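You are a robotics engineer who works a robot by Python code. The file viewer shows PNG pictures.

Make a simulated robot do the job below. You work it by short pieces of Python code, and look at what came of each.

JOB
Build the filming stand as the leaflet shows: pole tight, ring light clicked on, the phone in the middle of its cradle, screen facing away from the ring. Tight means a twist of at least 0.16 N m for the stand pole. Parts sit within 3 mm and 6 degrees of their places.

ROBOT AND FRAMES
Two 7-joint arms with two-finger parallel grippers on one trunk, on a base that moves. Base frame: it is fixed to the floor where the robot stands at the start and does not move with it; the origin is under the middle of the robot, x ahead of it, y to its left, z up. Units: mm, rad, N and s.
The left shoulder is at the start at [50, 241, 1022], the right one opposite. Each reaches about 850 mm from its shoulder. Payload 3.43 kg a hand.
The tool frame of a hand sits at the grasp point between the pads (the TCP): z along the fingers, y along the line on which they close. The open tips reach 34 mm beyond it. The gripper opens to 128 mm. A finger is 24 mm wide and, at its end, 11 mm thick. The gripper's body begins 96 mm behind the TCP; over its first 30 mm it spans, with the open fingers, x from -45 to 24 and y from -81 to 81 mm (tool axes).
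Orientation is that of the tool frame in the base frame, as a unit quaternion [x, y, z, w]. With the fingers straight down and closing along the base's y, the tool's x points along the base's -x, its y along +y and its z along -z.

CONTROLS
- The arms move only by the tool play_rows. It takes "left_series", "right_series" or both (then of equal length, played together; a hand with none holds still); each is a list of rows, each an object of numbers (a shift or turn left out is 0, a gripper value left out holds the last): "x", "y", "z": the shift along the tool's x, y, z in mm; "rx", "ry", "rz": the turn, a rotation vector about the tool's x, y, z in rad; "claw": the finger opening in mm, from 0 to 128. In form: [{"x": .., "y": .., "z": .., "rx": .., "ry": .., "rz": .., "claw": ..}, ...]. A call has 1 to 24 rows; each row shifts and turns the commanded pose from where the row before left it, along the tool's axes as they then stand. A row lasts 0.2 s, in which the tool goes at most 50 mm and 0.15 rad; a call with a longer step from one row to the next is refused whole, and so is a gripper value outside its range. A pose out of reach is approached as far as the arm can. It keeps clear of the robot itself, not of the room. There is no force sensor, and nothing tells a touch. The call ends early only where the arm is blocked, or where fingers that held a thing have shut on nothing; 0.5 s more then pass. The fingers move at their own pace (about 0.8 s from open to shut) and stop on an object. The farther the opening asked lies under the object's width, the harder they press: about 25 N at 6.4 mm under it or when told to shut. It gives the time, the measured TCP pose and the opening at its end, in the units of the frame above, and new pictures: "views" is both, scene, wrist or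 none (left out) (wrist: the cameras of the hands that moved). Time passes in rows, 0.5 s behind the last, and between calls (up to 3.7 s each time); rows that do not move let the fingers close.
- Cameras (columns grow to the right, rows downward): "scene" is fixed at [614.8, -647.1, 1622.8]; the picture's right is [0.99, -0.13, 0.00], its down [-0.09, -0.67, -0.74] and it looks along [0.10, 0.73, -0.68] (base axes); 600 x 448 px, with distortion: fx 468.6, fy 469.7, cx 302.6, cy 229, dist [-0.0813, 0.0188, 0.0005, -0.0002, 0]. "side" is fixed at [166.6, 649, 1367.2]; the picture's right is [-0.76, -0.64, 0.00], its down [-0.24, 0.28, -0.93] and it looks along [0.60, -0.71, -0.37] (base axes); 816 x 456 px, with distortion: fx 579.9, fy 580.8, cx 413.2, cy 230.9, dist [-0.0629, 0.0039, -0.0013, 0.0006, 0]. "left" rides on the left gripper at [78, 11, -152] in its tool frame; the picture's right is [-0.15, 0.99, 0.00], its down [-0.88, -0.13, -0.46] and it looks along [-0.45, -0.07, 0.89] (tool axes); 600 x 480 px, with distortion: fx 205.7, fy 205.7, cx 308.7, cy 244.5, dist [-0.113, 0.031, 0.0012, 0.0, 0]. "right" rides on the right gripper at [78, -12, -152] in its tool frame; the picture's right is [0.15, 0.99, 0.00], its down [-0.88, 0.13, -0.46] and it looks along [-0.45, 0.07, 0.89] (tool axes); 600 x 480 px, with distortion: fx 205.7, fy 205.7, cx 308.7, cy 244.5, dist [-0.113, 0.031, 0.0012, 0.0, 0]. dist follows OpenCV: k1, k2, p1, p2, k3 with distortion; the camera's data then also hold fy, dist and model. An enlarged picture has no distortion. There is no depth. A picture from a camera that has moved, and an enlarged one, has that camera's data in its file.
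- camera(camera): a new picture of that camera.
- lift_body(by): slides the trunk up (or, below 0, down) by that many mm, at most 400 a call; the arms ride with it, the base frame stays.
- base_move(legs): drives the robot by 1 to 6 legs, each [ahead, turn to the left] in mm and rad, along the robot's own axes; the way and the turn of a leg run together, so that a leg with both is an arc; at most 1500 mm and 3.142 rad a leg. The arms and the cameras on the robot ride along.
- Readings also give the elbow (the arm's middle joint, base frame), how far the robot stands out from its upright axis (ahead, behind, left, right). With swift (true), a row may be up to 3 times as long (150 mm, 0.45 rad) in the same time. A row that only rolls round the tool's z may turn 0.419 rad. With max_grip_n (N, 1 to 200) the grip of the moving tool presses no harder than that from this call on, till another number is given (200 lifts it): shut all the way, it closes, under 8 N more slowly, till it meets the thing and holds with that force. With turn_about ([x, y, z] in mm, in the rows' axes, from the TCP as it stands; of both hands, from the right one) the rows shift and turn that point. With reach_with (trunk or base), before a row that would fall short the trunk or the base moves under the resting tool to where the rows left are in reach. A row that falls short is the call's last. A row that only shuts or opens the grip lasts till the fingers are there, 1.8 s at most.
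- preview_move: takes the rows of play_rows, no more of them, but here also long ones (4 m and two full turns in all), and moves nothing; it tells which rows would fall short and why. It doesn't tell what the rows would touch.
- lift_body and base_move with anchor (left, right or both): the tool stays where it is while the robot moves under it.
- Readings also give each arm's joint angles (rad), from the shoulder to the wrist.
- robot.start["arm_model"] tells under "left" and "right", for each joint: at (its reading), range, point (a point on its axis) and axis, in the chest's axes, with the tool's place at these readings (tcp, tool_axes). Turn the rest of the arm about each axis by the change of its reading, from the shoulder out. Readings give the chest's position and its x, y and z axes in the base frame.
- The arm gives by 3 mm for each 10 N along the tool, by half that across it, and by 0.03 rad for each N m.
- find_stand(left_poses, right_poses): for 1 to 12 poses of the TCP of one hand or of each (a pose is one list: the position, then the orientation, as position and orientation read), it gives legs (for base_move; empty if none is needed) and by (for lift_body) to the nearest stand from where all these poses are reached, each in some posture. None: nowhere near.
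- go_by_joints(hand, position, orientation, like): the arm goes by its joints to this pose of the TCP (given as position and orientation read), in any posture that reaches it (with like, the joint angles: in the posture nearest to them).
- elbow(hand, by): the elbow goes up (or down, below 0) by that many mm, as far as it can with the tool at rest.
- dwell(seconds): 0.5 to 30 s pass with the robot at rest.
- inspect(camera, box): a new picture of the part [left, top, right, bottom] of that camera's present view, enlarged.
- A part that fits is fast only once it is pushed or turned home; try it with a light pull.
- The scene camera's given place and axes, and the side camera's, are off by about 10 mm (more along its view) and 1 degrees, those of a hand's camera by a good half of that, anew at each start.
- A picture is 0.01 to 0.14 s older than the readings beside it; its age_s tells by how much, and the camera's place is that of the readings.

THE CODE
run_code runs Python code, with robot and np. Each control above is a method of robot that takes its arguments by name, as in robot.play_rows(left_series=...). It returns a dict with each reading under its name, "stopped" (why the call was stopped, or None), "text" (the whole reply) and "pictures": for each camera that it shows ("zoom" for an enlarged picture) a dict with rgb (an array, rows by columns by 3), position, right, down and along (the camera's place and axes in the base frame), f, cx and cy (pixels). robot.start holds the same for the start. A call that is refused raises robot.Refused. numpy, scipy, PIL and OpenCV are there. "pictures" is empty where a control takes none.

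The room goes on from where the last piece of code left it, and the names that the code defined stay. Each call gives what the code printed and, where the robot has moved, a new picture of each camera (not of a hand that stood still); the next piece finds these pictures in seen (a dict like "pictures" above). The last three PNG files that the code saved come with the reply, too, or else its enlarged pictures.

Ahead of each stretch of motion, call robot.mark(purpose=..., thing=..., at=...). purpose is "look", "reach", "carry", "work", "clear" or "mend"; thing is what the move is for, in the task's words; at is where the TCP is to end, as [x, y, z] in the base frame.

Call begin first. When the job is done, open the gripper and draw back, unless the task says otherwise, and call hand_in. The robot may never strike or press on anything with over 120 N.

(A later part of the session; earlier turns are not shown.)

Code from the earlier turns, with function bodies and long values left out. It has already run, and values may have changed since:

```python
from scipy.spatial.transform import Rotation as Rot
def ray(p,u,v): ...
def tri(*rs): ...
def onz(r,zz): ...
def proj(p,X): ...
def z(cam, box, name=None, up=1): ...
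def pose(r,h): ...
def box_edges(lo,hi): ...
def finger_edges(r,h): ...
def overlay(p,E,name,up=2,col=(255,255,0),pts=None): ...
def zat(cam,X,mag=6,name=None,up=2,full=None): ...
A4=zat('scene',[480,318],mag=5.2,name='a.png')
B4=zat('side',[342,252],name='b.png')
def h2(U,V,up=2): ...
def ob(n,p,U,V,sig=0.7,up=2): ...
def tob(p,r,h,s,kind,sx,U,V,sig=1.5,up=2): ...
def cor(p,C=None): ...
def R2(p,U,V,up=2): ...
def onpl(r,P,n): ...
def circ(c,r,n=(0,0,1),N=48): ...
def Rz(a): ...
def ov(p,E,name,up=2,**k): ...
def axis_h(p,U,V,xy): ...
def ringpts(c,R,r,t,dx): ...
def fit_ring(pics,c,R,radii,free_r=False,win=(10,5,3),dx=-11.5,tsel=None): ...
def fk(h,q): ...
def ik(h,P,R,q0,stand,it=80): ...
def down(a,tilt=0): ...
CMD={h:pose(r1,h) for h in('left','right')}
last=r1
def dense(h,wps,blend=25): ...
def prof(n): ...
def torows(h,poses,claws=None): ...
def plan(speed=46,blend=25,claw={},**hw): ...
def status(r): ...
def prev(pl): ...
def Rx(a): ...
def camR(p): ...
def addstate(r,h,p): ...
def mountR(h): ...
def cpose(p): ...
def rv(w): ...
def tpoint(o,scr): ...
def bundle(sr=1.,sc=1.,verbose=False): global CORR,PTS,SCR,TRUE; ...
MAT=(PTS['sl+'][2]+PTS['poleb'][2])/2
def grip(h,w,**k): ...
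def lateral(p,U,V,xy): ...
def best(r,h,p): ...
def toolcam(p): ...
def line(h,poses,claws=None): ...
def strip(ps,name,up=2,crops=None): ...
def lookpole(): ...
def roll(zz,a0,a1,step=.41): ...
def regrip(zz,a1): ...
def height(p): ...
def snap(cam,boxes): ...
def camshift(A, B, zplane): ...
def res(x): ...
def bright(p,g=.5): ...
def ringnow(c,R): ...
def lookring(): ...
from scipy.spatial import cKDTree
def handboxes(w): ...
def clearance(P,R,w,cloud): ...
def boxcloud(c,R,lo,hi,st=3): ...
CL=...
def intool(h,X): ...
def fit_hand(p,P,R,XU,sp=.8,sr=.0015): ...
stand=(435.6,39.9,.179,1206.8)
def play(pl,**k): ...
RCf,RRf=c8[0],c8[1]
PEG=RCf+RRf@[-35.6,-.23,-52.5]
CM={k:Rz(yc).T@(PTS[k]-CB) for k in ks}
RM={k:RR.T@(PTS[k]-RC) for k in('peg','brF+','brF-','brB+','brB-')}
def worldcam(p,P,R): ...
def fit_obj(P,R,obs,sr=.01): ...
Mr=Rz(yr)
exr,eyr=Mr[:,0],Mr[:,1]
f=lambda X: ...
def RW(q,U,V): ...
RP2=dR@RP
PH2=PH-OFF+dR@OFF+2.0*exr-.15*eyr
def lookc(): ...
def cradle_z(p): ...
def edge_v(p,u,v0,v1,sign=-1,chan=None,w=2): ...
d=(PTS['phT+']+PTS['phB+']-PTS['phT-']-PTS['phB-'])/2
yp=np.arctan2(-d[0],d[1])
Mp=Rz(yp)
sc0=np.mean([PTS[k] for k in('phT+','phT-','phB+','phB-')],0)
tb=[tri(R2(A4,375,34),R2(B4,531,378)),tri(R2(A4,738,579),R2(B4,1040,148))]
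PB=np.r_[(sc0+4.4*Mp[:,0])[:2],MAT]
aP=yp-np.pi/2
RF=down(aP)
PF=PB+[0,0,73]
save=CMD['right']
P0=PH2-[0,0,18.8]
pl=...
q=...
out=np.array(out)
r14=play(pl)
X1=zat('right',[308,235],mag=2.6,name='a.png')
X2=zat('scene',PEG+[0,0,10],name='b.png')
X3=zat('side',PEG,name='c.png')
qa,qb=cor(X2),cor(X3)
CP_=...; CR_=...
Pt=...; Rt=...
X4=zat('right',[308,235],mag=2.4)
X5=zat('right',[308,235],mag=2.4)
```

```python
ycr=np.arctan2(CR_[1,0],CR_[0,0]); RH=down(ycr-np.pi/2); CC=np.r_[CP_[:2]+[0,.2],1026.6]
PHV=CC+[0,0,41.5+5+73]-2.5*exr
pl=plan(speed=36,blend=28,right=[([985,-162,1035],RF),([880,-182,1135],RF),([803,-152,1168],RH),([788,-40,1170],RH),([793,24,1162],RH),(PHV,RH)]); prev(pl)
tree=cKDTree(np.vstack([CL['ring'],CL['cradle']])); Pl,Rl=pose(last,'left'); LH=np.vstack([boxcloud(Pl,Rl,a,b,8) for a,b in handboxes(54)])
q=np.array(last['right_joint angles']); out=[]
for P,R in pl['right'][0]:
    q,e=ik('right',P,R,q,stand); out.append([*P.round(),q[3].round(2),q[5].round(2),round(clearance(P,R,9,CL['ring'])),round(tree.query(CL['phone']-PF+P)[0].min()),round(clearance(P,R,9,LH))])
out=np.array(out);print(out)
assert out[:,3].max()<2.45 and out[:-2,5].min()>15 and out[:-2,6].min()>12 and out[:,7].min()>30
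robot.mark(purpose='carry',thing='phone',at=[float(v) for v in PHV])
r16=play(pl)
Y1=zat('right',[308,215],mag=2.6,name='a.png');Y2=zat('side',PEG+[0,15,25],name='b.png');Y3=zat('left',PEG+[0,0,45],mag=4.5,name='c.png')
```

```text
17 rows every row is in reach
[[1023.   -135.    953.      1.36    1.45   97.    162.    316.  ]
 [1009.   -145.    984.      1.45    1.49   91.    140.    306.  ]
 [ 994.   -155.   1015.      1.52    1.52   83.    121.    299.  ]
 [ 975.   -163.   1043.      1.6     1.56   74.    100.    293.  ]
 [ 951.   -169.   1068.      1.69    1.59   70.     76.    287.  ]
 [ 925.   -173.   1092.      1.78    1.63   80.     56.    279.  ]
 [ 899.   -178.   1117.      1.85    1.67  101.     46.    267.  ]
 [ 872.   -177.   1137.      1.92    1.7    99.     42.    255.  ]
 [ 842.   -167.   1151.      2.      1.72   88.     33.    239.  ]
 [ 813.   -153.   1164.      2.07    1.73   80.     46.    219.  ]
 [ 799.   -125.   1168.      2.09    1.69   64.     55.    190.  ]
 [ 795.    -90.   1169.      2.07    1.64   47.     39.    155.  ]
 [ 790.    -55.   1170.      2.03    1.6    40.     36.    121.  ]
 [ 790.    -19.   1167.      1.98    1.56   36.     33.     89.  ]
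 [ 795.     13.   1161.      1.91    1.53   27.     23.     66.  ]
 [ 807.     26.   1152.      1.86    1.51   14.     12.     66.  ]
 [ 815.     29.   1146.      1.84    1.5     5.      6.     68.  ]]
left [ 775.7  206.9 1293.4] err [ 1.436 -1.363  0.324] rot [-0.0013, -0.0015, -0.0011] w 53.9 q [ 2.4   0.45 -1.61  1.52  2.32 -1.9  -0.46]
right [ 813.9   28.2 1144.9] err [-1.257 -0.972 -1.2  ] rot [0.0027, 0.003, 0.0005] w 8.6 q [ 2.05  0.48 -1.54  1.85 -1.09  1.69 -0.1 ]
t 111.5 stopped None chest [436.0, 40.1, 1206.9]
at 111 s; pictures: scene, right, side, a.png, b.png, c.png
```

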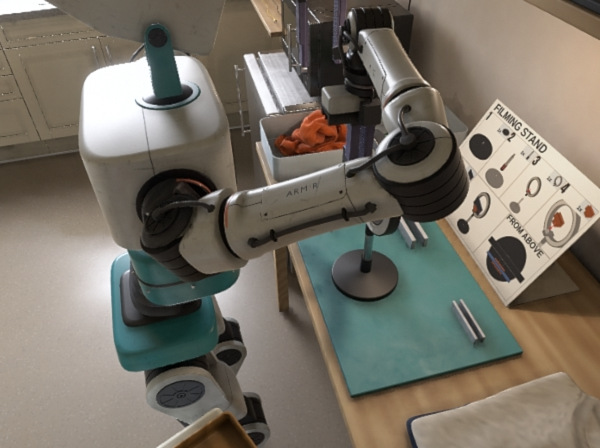

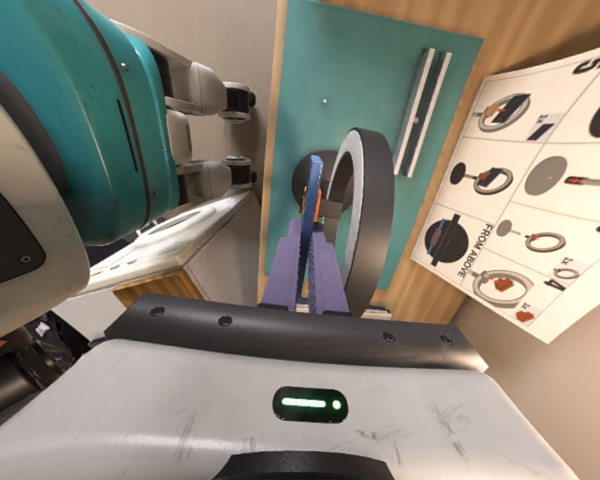

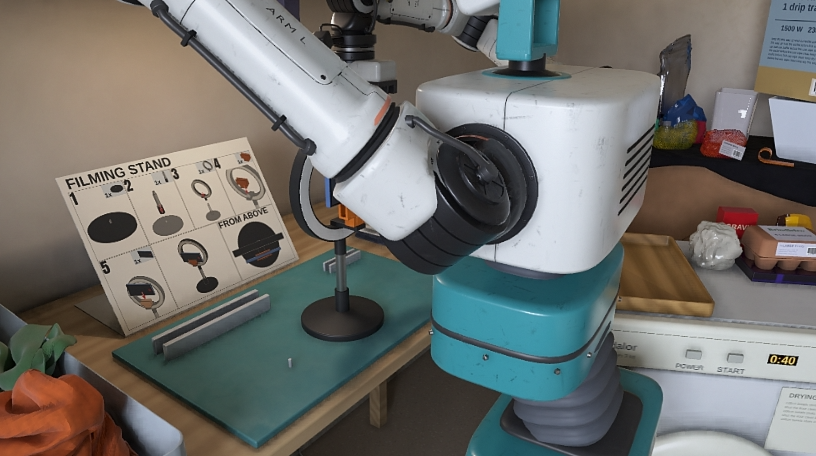

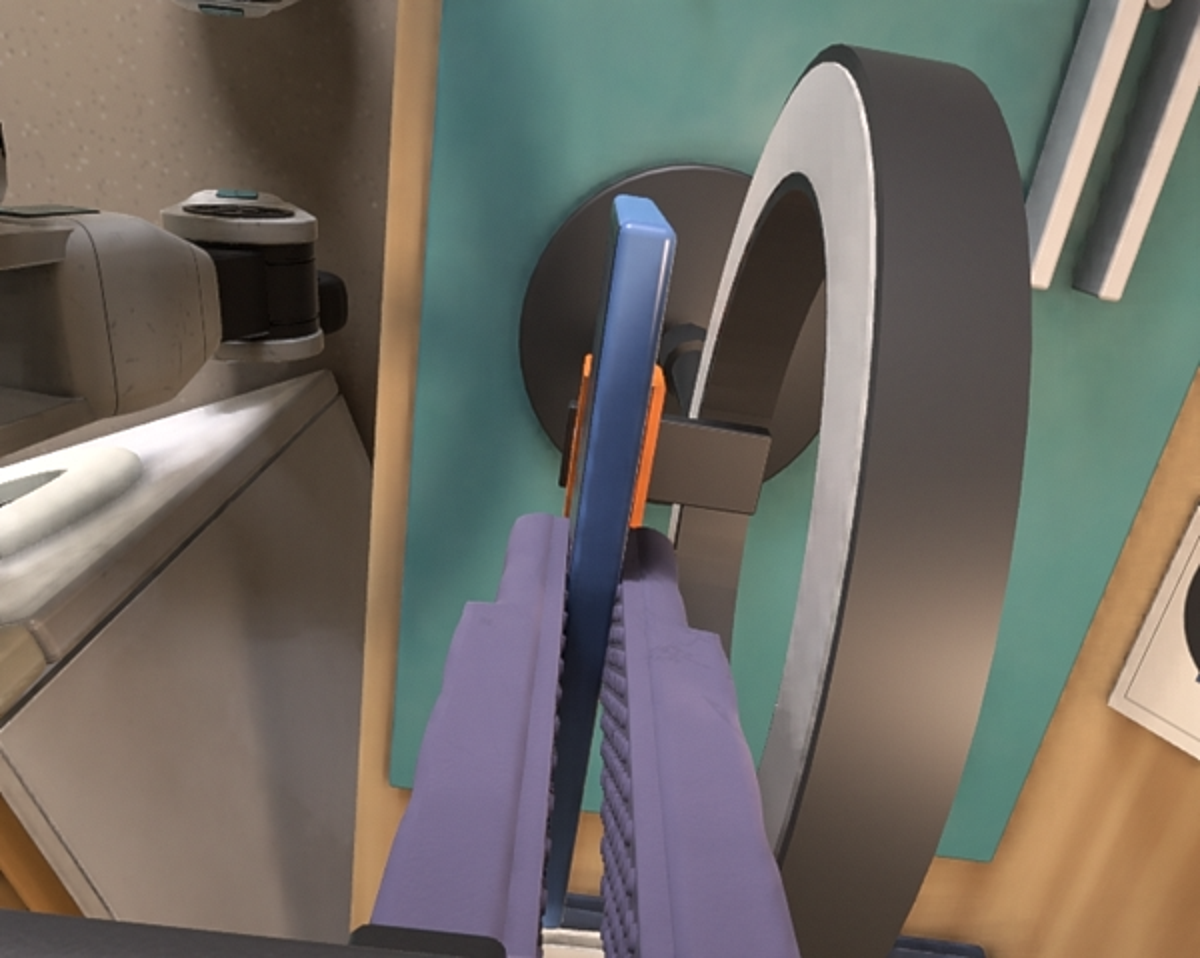

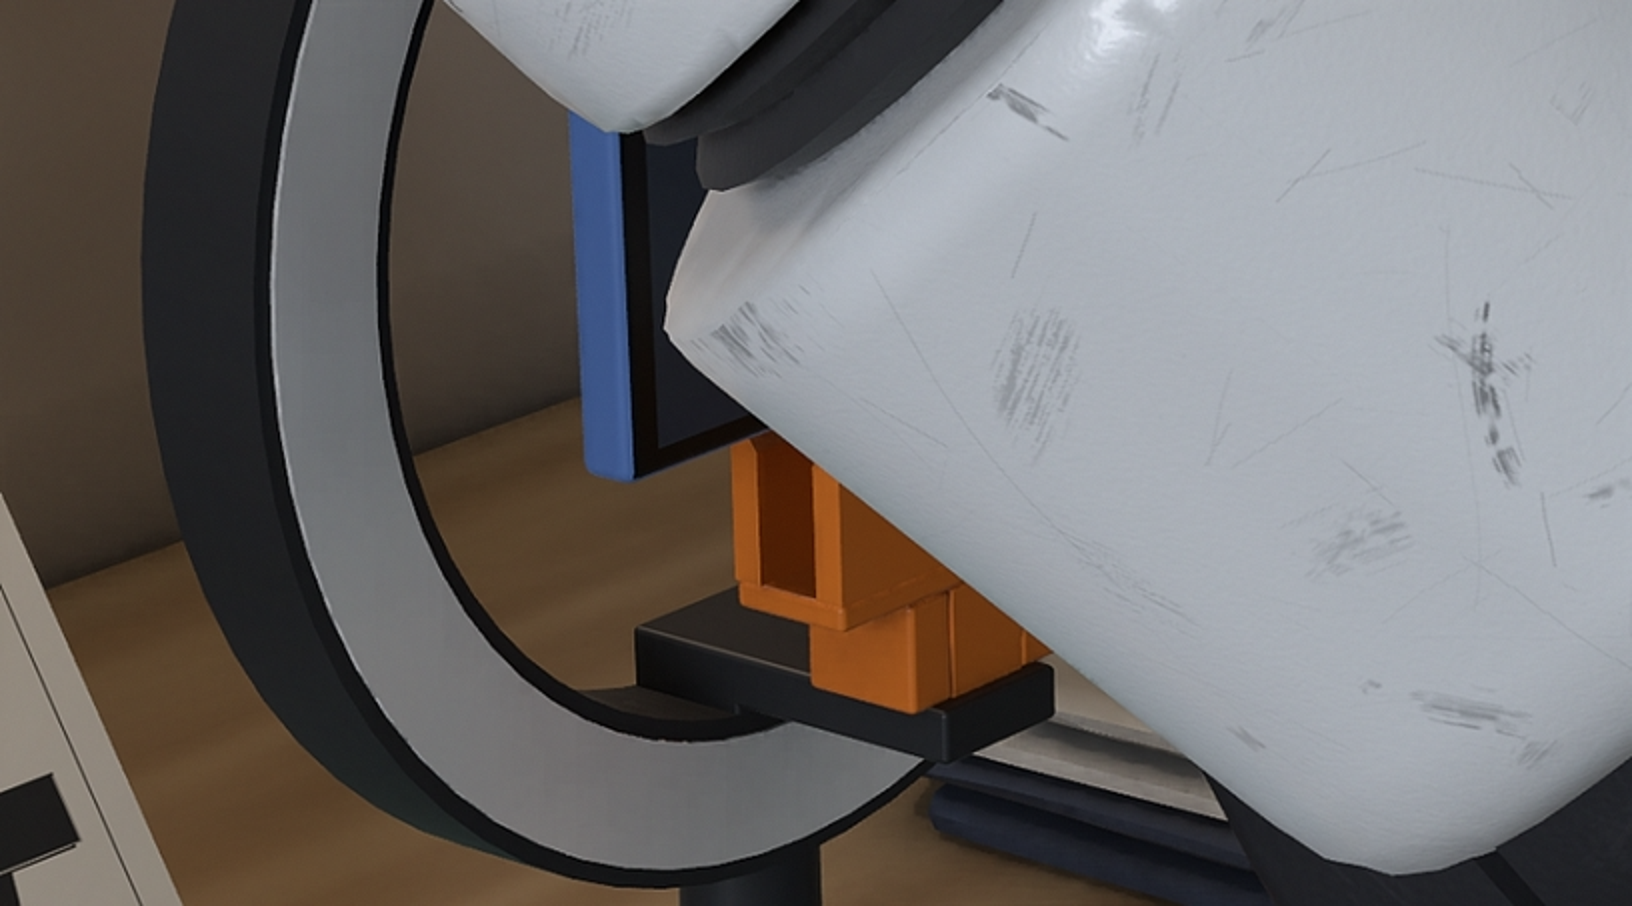

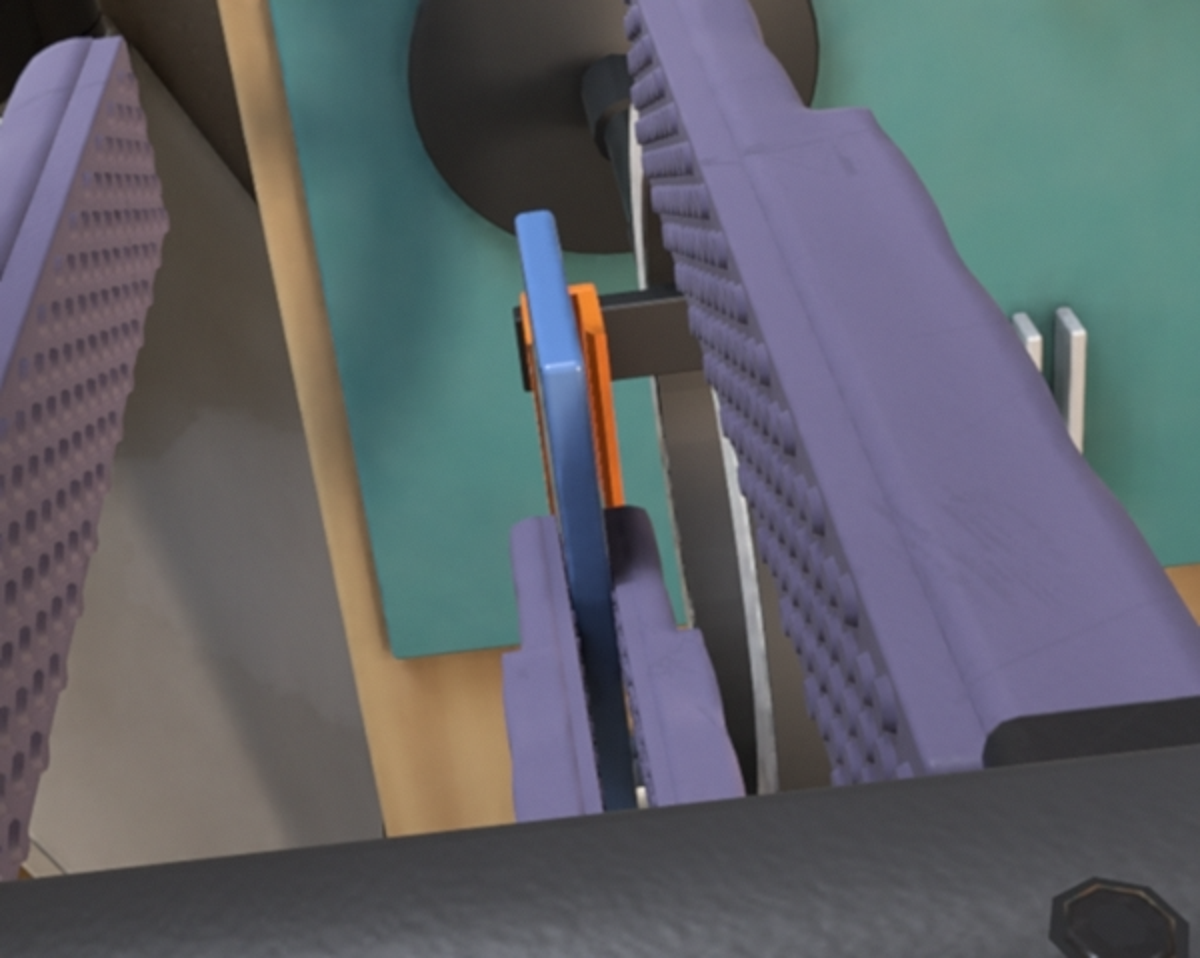

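```python
Wc={k:CP_+CR_@v for k,v in CM.items()}; W={k:RCf+RRf@v+[0,-.3,.7] for k,v in RM.items()}
Pr,Rr=fit_hand(Y1,*best(r16,'right',Y1),[(W['brB+'],(771,436)),(W['brB-'],(754,515)),(W['brF-'],(559,485)),(Wc['crB+'],(666,378))])
Pl,Rl=fit_hand(Y3,*best(r16,'left',Y3),[(W['brF+'],(514,318)),(W['brF-'],(524,392)),(Wc['crB+'],(605,332))])
qr,ql,qs=worldcam(Y1,Pr,Rr),worldcam(Y3,Pl,Rl),cor(Y2)
print('hand',Pr-CMD['right'][0],Rot.from_matrix(Rr@RH.T).as_rotvec())
PM={k:Mp.T@(PTS[k]-PB) for k in('phT+','phT-','phB+','phB-','dot')}
tp,bt=np.array([0,69.5,67.2]),np.array([0,69.9,.5])
Pp,Rp=fit_obj(CP_,CR_,[(qr,tp,(649,231)),(qr,bt,(633,194)),(qr,np.array([4,-69.6,67]),(562,925)),(ql,tp,(562,368)),(ql,bt,(534,211)),(qs,PM['phB+'],(634,478))],sr=.004)
print(CR_.T@(Pp-CP_))
```

```text
fit [ 0.775 -1.412  0.258] [0.0005, 0.0001, 0.0004] res [ 1.3 -1.6 -0.1 -1.6 -0.8  0.  -0.1  3.4]
fit [-0.052  0.093 -0.13 ] [-0.0, -0.0, 0.0001] res [ 0.6  0.7 -0.2 -0.1 -0.5 -0.6]
hand [-0.798 -2.448 -0.665] [0.003 0.004 0.001]
obj [-3.246 -1.609 45.74 ] [0.0147, 0.0005, 0.0032] res [ 0.6 -2.5  2.8  0.  -0.6  1.1  0.6  0.6  0.4 -0.3  2.9  0.5]
[-3.474 -1.284 45.734]
at 111 s; pictures: none, as the robot has not moved
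```

```python
e0=Pp+Rp@PM['phB+']; print(lateral(Y2,621,135,e0),lateral(Y2,634,478,e0))
dR=rv([-.003,-.003,-.002]); RH2=dR@RH; o=np.array([0,0,73.]); PH3=PHV-o+dR@o+3.4*exr+1.8*eyr
robot.mark(purpose='carry',thing='phone',at=[float(v) for v in PH3-[0,0,14]])
r17=play(line('right',[(PH3-[0,0,dz],RH2) for dz in(1,3,5.5,8,11,14)]))
Y4=zat('right',[308,195],mag=4.5,name='a.png');Y5=zat('side',PEG+[0,15,25],name='b.png');Y6=zat('left',PEG+[0,0,45],mag=4.5,name='c.png')
```

```text
(array([-0.65, -0.76]), -0.29, 1120.5) (array([-0.65, -0.76]), -0.51, 1074.7)
left [ 775.8  207.1 1293.4] err [ 1.536 -1.163  0.324] rot [-0.0013, -0.0015, -0.0011] w 53.9 q [ 2.4   0.45 -1.61  1.52  2.32 -1.9  -0.46]
right [ 818.2   30.1 1132. ] err [ 0.068 -1.436 -0.099] rot [0.0018, -0.0013, 0.0012] w 8.6 q [ 2.03  0.48 -1.56  1.86 -1.12  1.66 -0.1 ]
t 112.9 stopped None chest [436.1, 40.1, 1206.9]
at 113 s; pictures: scene, right, side, a.png, b.png, c.png
```

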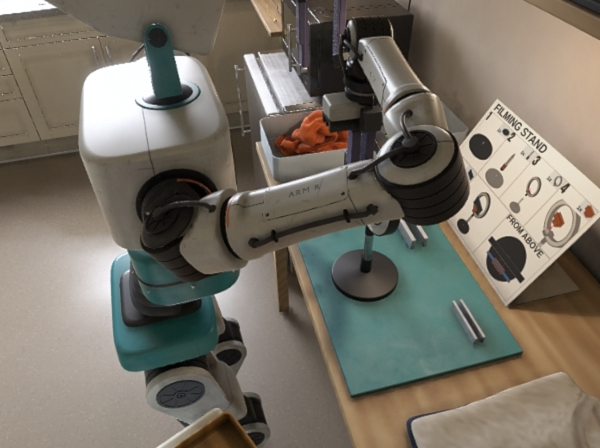

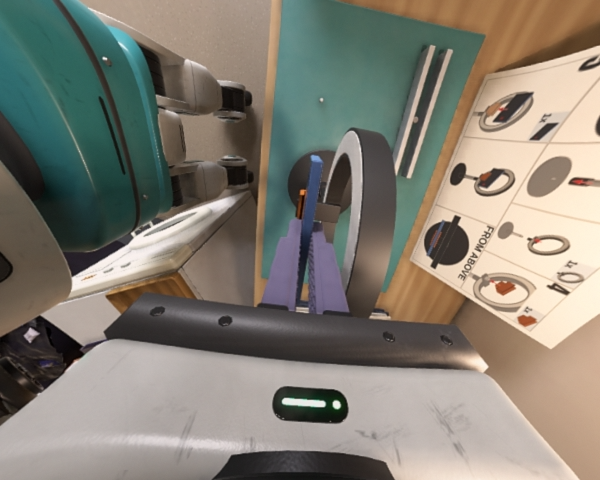

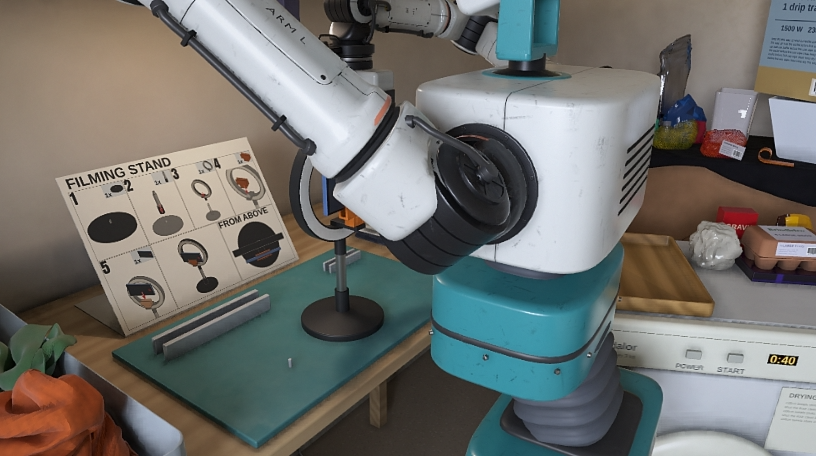

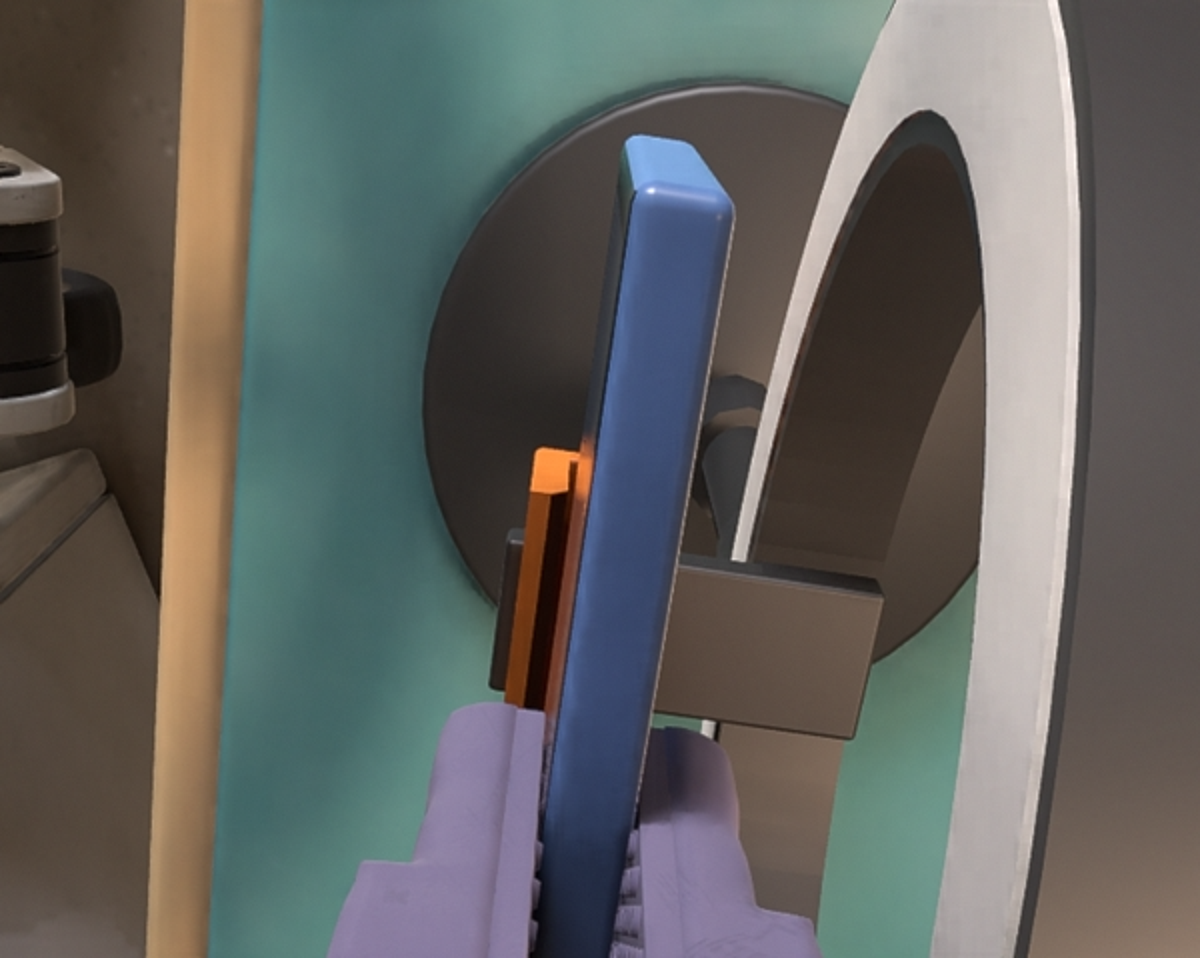

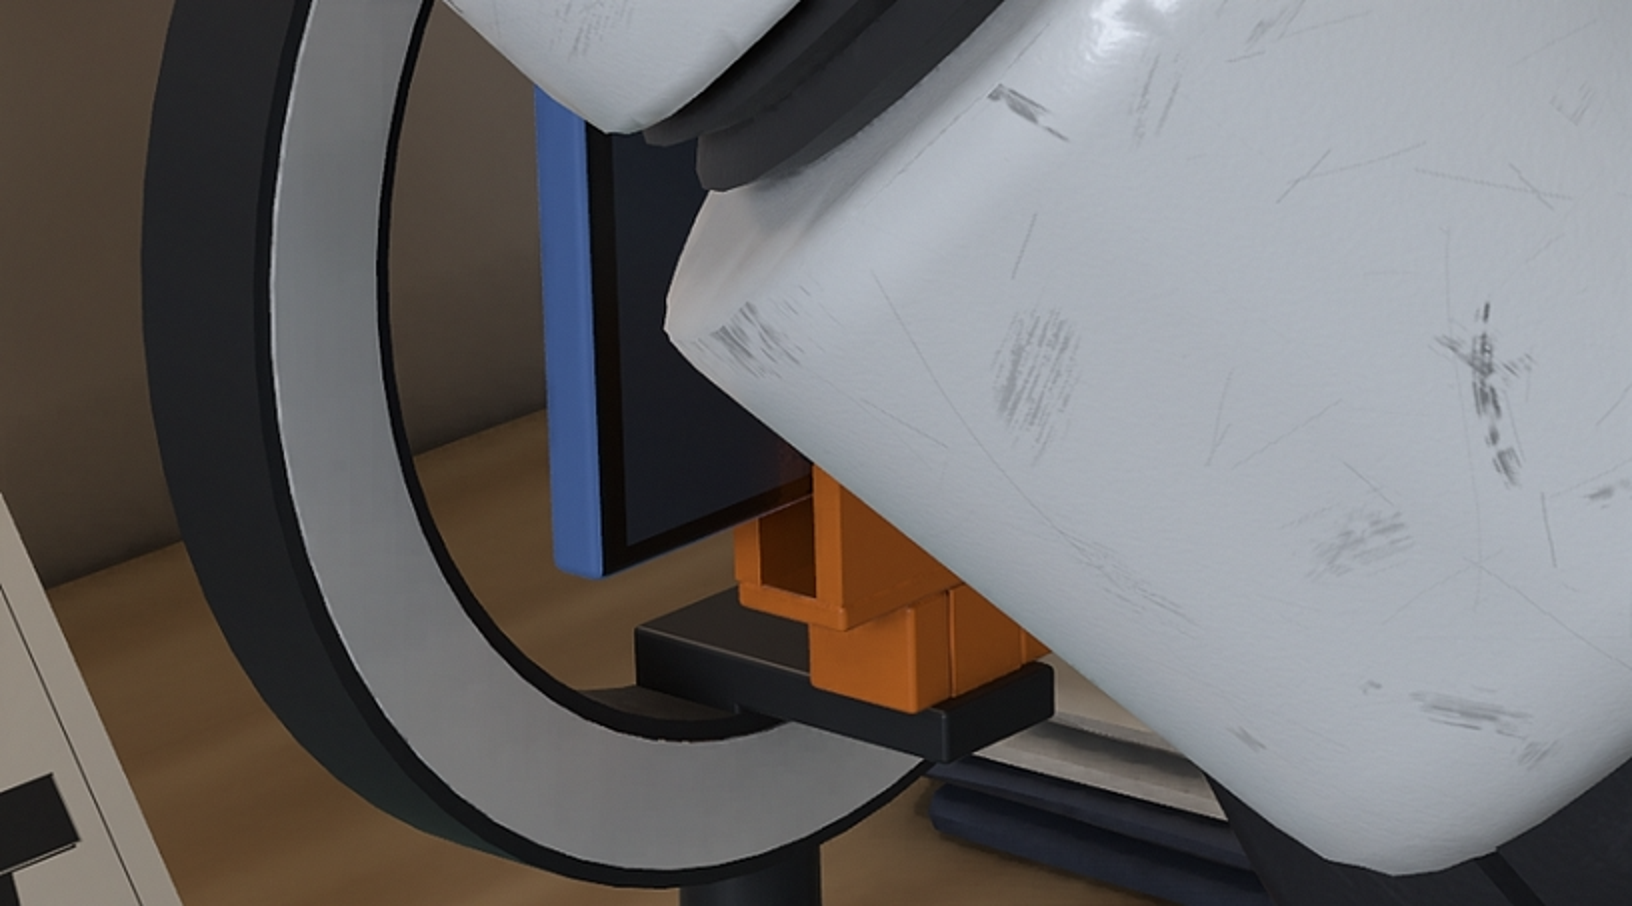

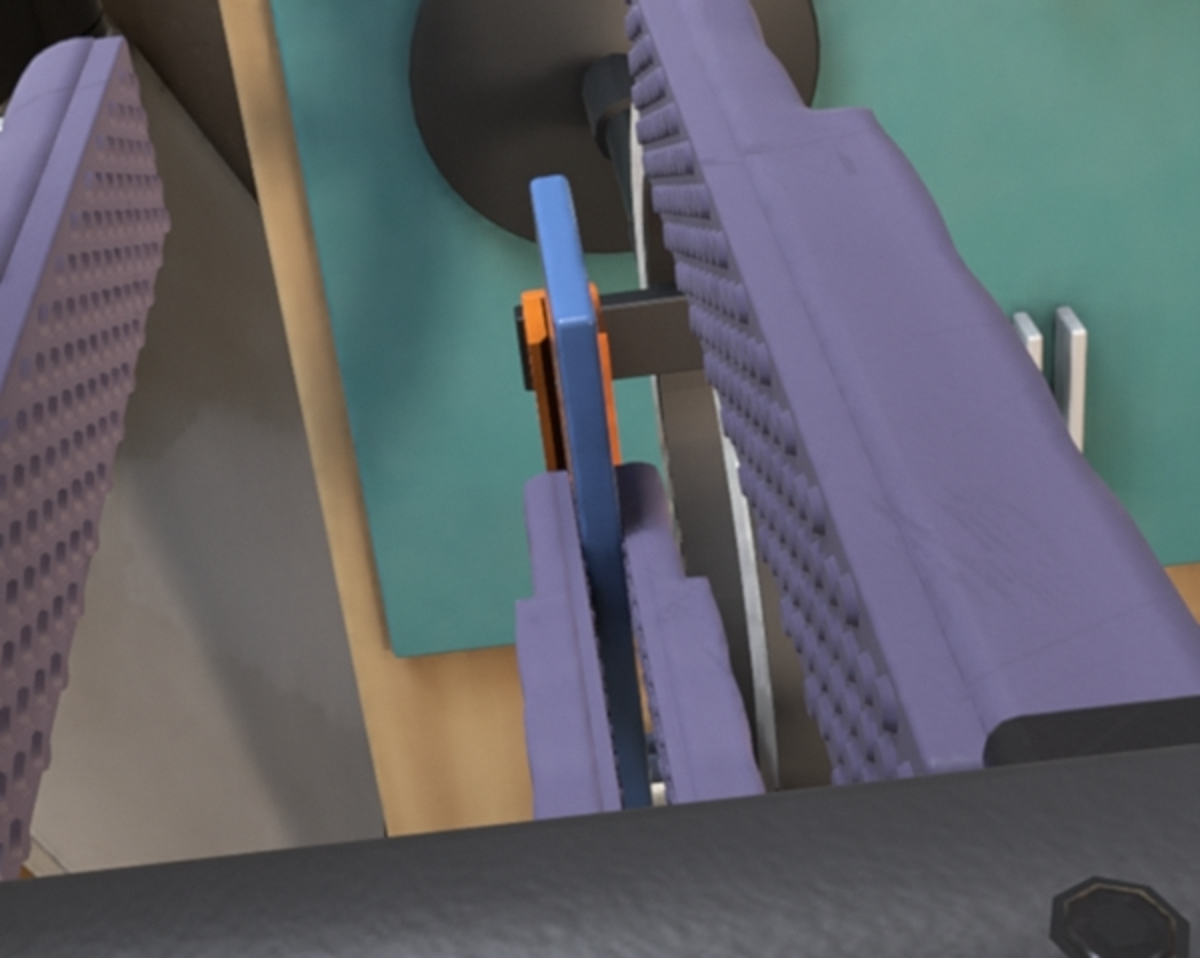

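```python
g=lambda X:(CR_.T@(X-CP_)).round(2)
print('side corner',g(onpl(R2(Y5,602,574),CP_-4.4*CR_[:,0],CR_[:,0])),PM['phB+'])
print('cradle inner front corner',g(onpl(R2(Y5,817,598),CP_-5*CR_[:,0],CR_[:,0])))
Pr,Rr=fit_hand(Y4,*best(r17,'right',Y4),[(W['brB+'],(884,597)),(W['brB-'],(855,740)),(W['brF-'],(488,688)),(Wc['crF+'],(530,492))])
Pl,Rl=fit_hand(Y6,*best(r17,'left',Y6),[(W['brF+'],(515,317)),(W['brF-'],(525,391)),(Wc['crB+'],(606,331)),(Wc['crF+'],(527,341))])
qr,ql,qs=worldcam(Y4,Pr,Rr),worldcam(Y6,Pl,Rl),cor(Y5)
Pp,Rp=fit_obj(CP_,CR_,[(qr,tp,(687,193)),(qr,bt,(660,136)),(ql,tp,(575,321)),(ql,bt,(549,176)),(qs,PM['phB+'],(602,574))],sr=.003)
print(g(Pp),'hand',g(Pr))
```

```text
side corner [-4.4  70.88 34.89] [-4.419 68.637  0.939]
cradle inner front corner [-5.   30.12 19.78]
fit [-0.344 -0.405  0.858] [-0.0016, -0.0001, -0.0005] res [ 1.5 -0.4 -2.3  0.8  0.4  2.6  0.2 -2.1]
fit [-0.131 -0.074 -0.052] [-0.0003, 0.0001, -0.0] res [ 0.5  0.9 -0.3 -0.  -0.7 -0.4  0.4 -0.4]
obj [ 0.307  1.336 33.595] [0.0037, -0.0026, -0.0003] res [ 0.5  0.1  1.   0.4 -0.  -1.9 -1.6 -1.9  2.1 -1.2]
[ 0.39  1.28 33.6 ] hand [  0.19   1.12 105.73]
at 113 s; pictures: none, as the robot has not moved
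```

```python
PH4=PH3-1.5*eyr-.25*exr
robot.mark(purpose='carry',thing='phone',at=[float(v) for v in PH4-[0,0,28]])
r18=play(line('right',[(PH4-[0,0,dz],RH2) for dz in(17,20.5,24,27,29.3)]))
Y8=zat('side',PEG+[0,15,25],name='b.png');Y9=zat('left',PEG+[0,0,45],mag=4.5,name='c.png')
```

```text
left [ 775.3  207.  1293.5] err [ 1.036 -1.263  0.424] rot [-0.0013, -0.0015, -0.0011] w 53.9 q [ 2.4   0.45 -1.61  1.52  2.32 -1.9  -0.46]
right [ 815.9   28.4 1118.3] err [-2.14  -1.618  1.501] rot [0.0045, 0.0017, 0.0012] w 8.6 q [ 2.    0.49 -1.57  1.89 -1.15  1.64 -0.09]
t 114.1 stopped None chest [435.6, 40.1, 1207.0]
at 114 s; pictures: scene, right, side, b.png, c.png
```

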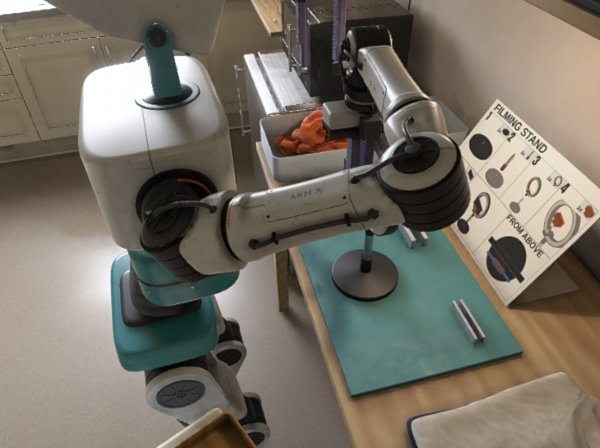

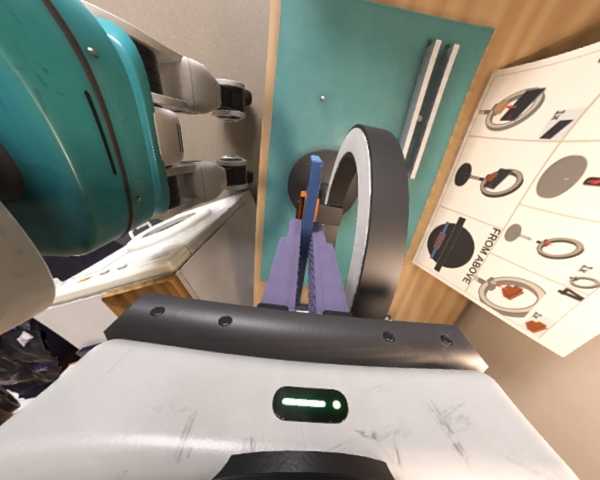

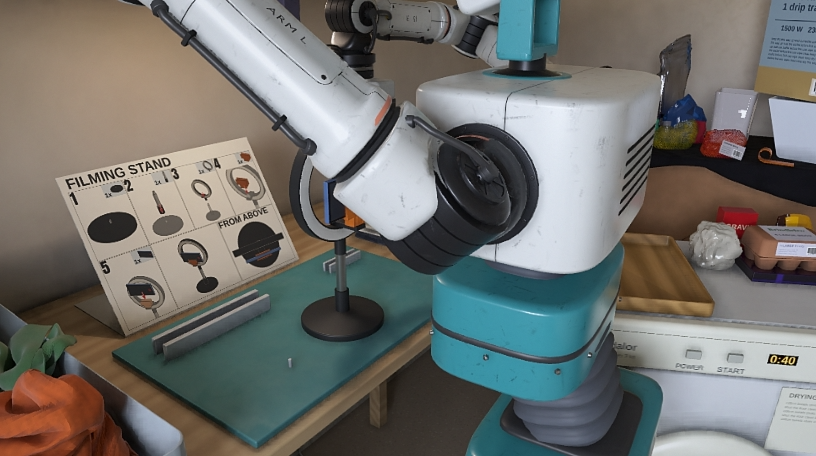

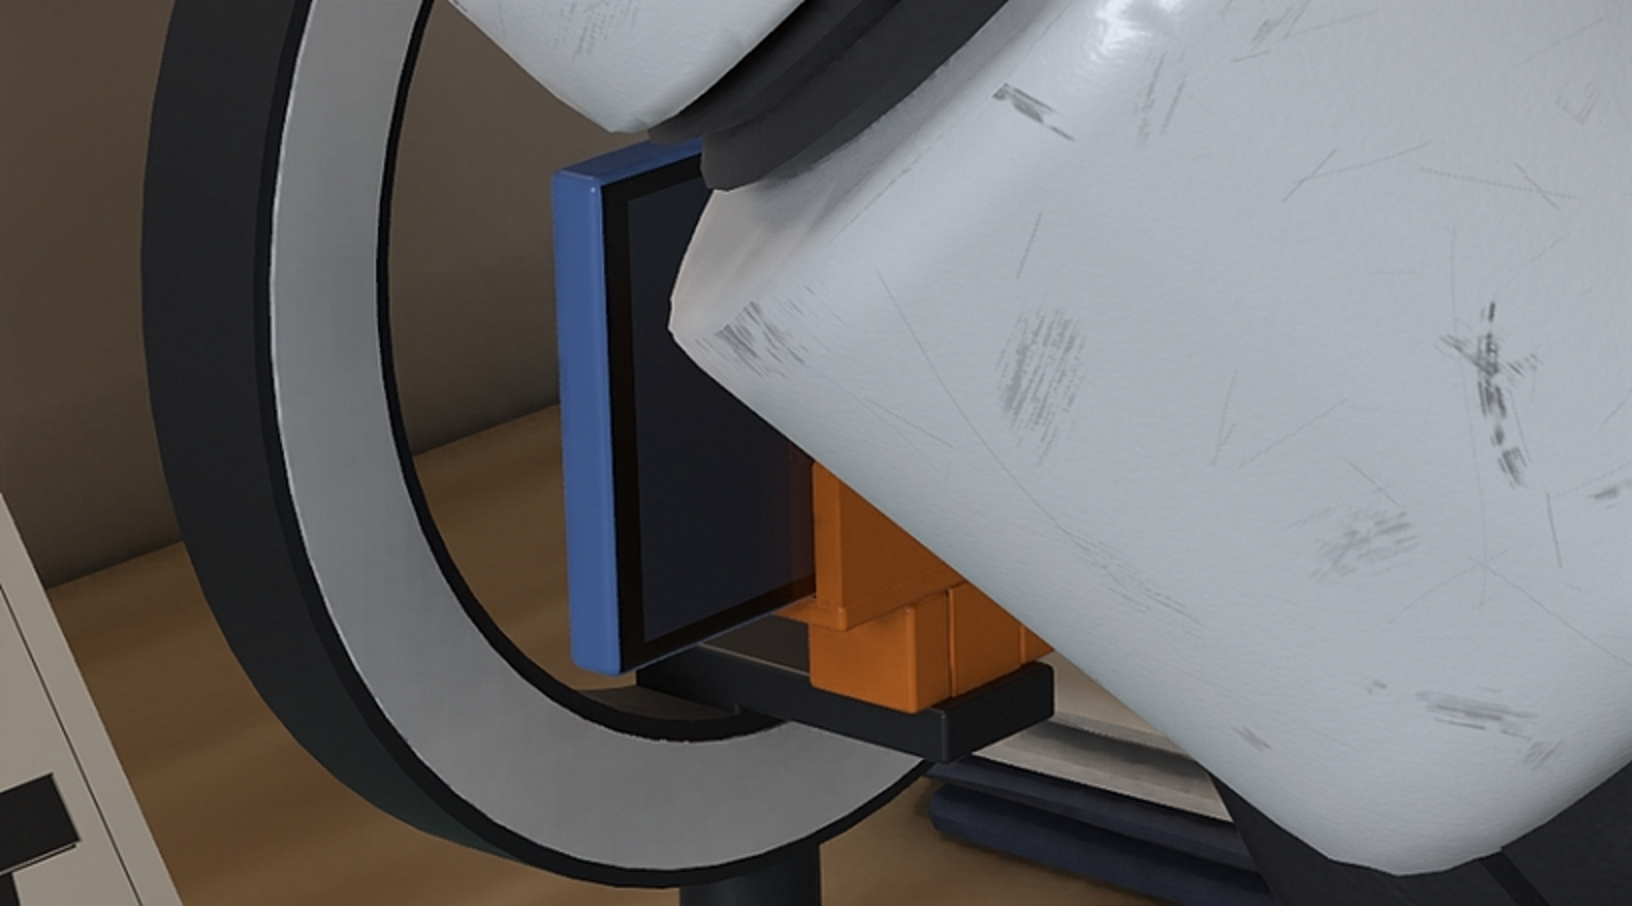

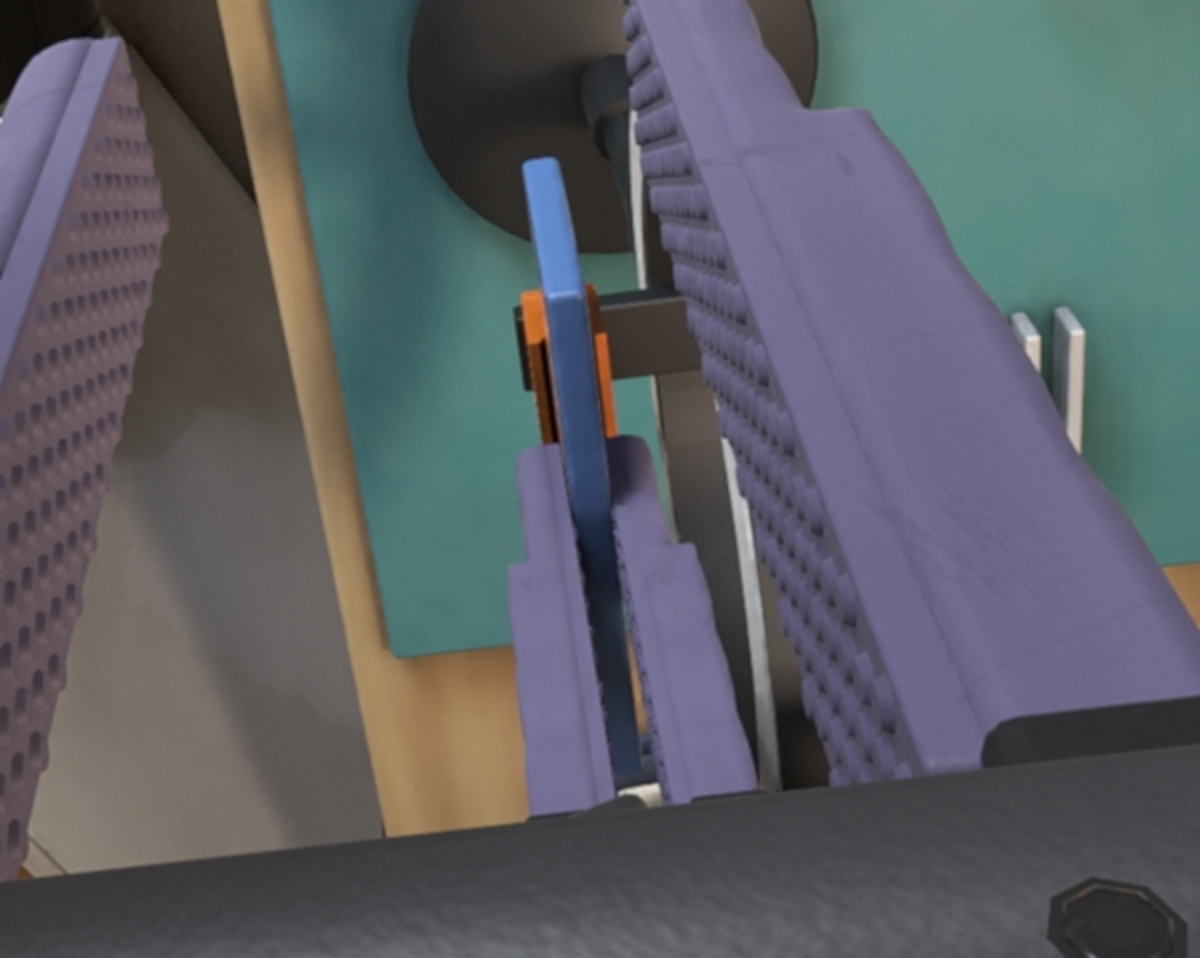

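```python
a=g(onpl(R2(Y8,622,671),CP_-4.4*CR_[:,0],CR_[:,0])); b=g(onpl(R2(Y8,602,186),CP_-4.4*CR_[:,0],CR_[:,0])); print(a-PM['phB+'],b-PM['phT+'])
assert abs(a[1]-68.6)<1.3 and abs(a[2]-20.7)<.8
robot.mark(purpose='clear',thing='phone',at=[float(v) for v in PH4-[0,0,28]])
r=play(line('right',[(PH4-[0,0,28.4],RH2)]*2,[None,13]))
Y10=zat('side',PEG+[0,15,25]);Y11=zat('left',[331,285],mag=6,name='c.png');Y12=zat('right',[315,270],mag=4.5,name='a.png')
```

```text
[ 0.019 -0.657 19.681] [-0.019 -1.03  19.989]
left [ 775.8  207.1 1293.3] err [ 1.536 -1.163  0.224] rot [-0.0013, -0.0015, -0.0011] w 53.9 q [ 2.4   0.45 -1.61  1.52  2.32 -1.9  -0.46]
right [ 817.    29.3 1116.8] err [-1.04  -0.718 -0.899] rot [0.0017, 0.0015, 0.0012] w 13.7 q [ 2.    0.49 -1.57  1.89 -1.15  1.64 -0.09]
t 115.0 stopped None chest [436.1, 40.1, 1206.9]
at 115 s; pictures: scene, right, side, c.png, a.png
```

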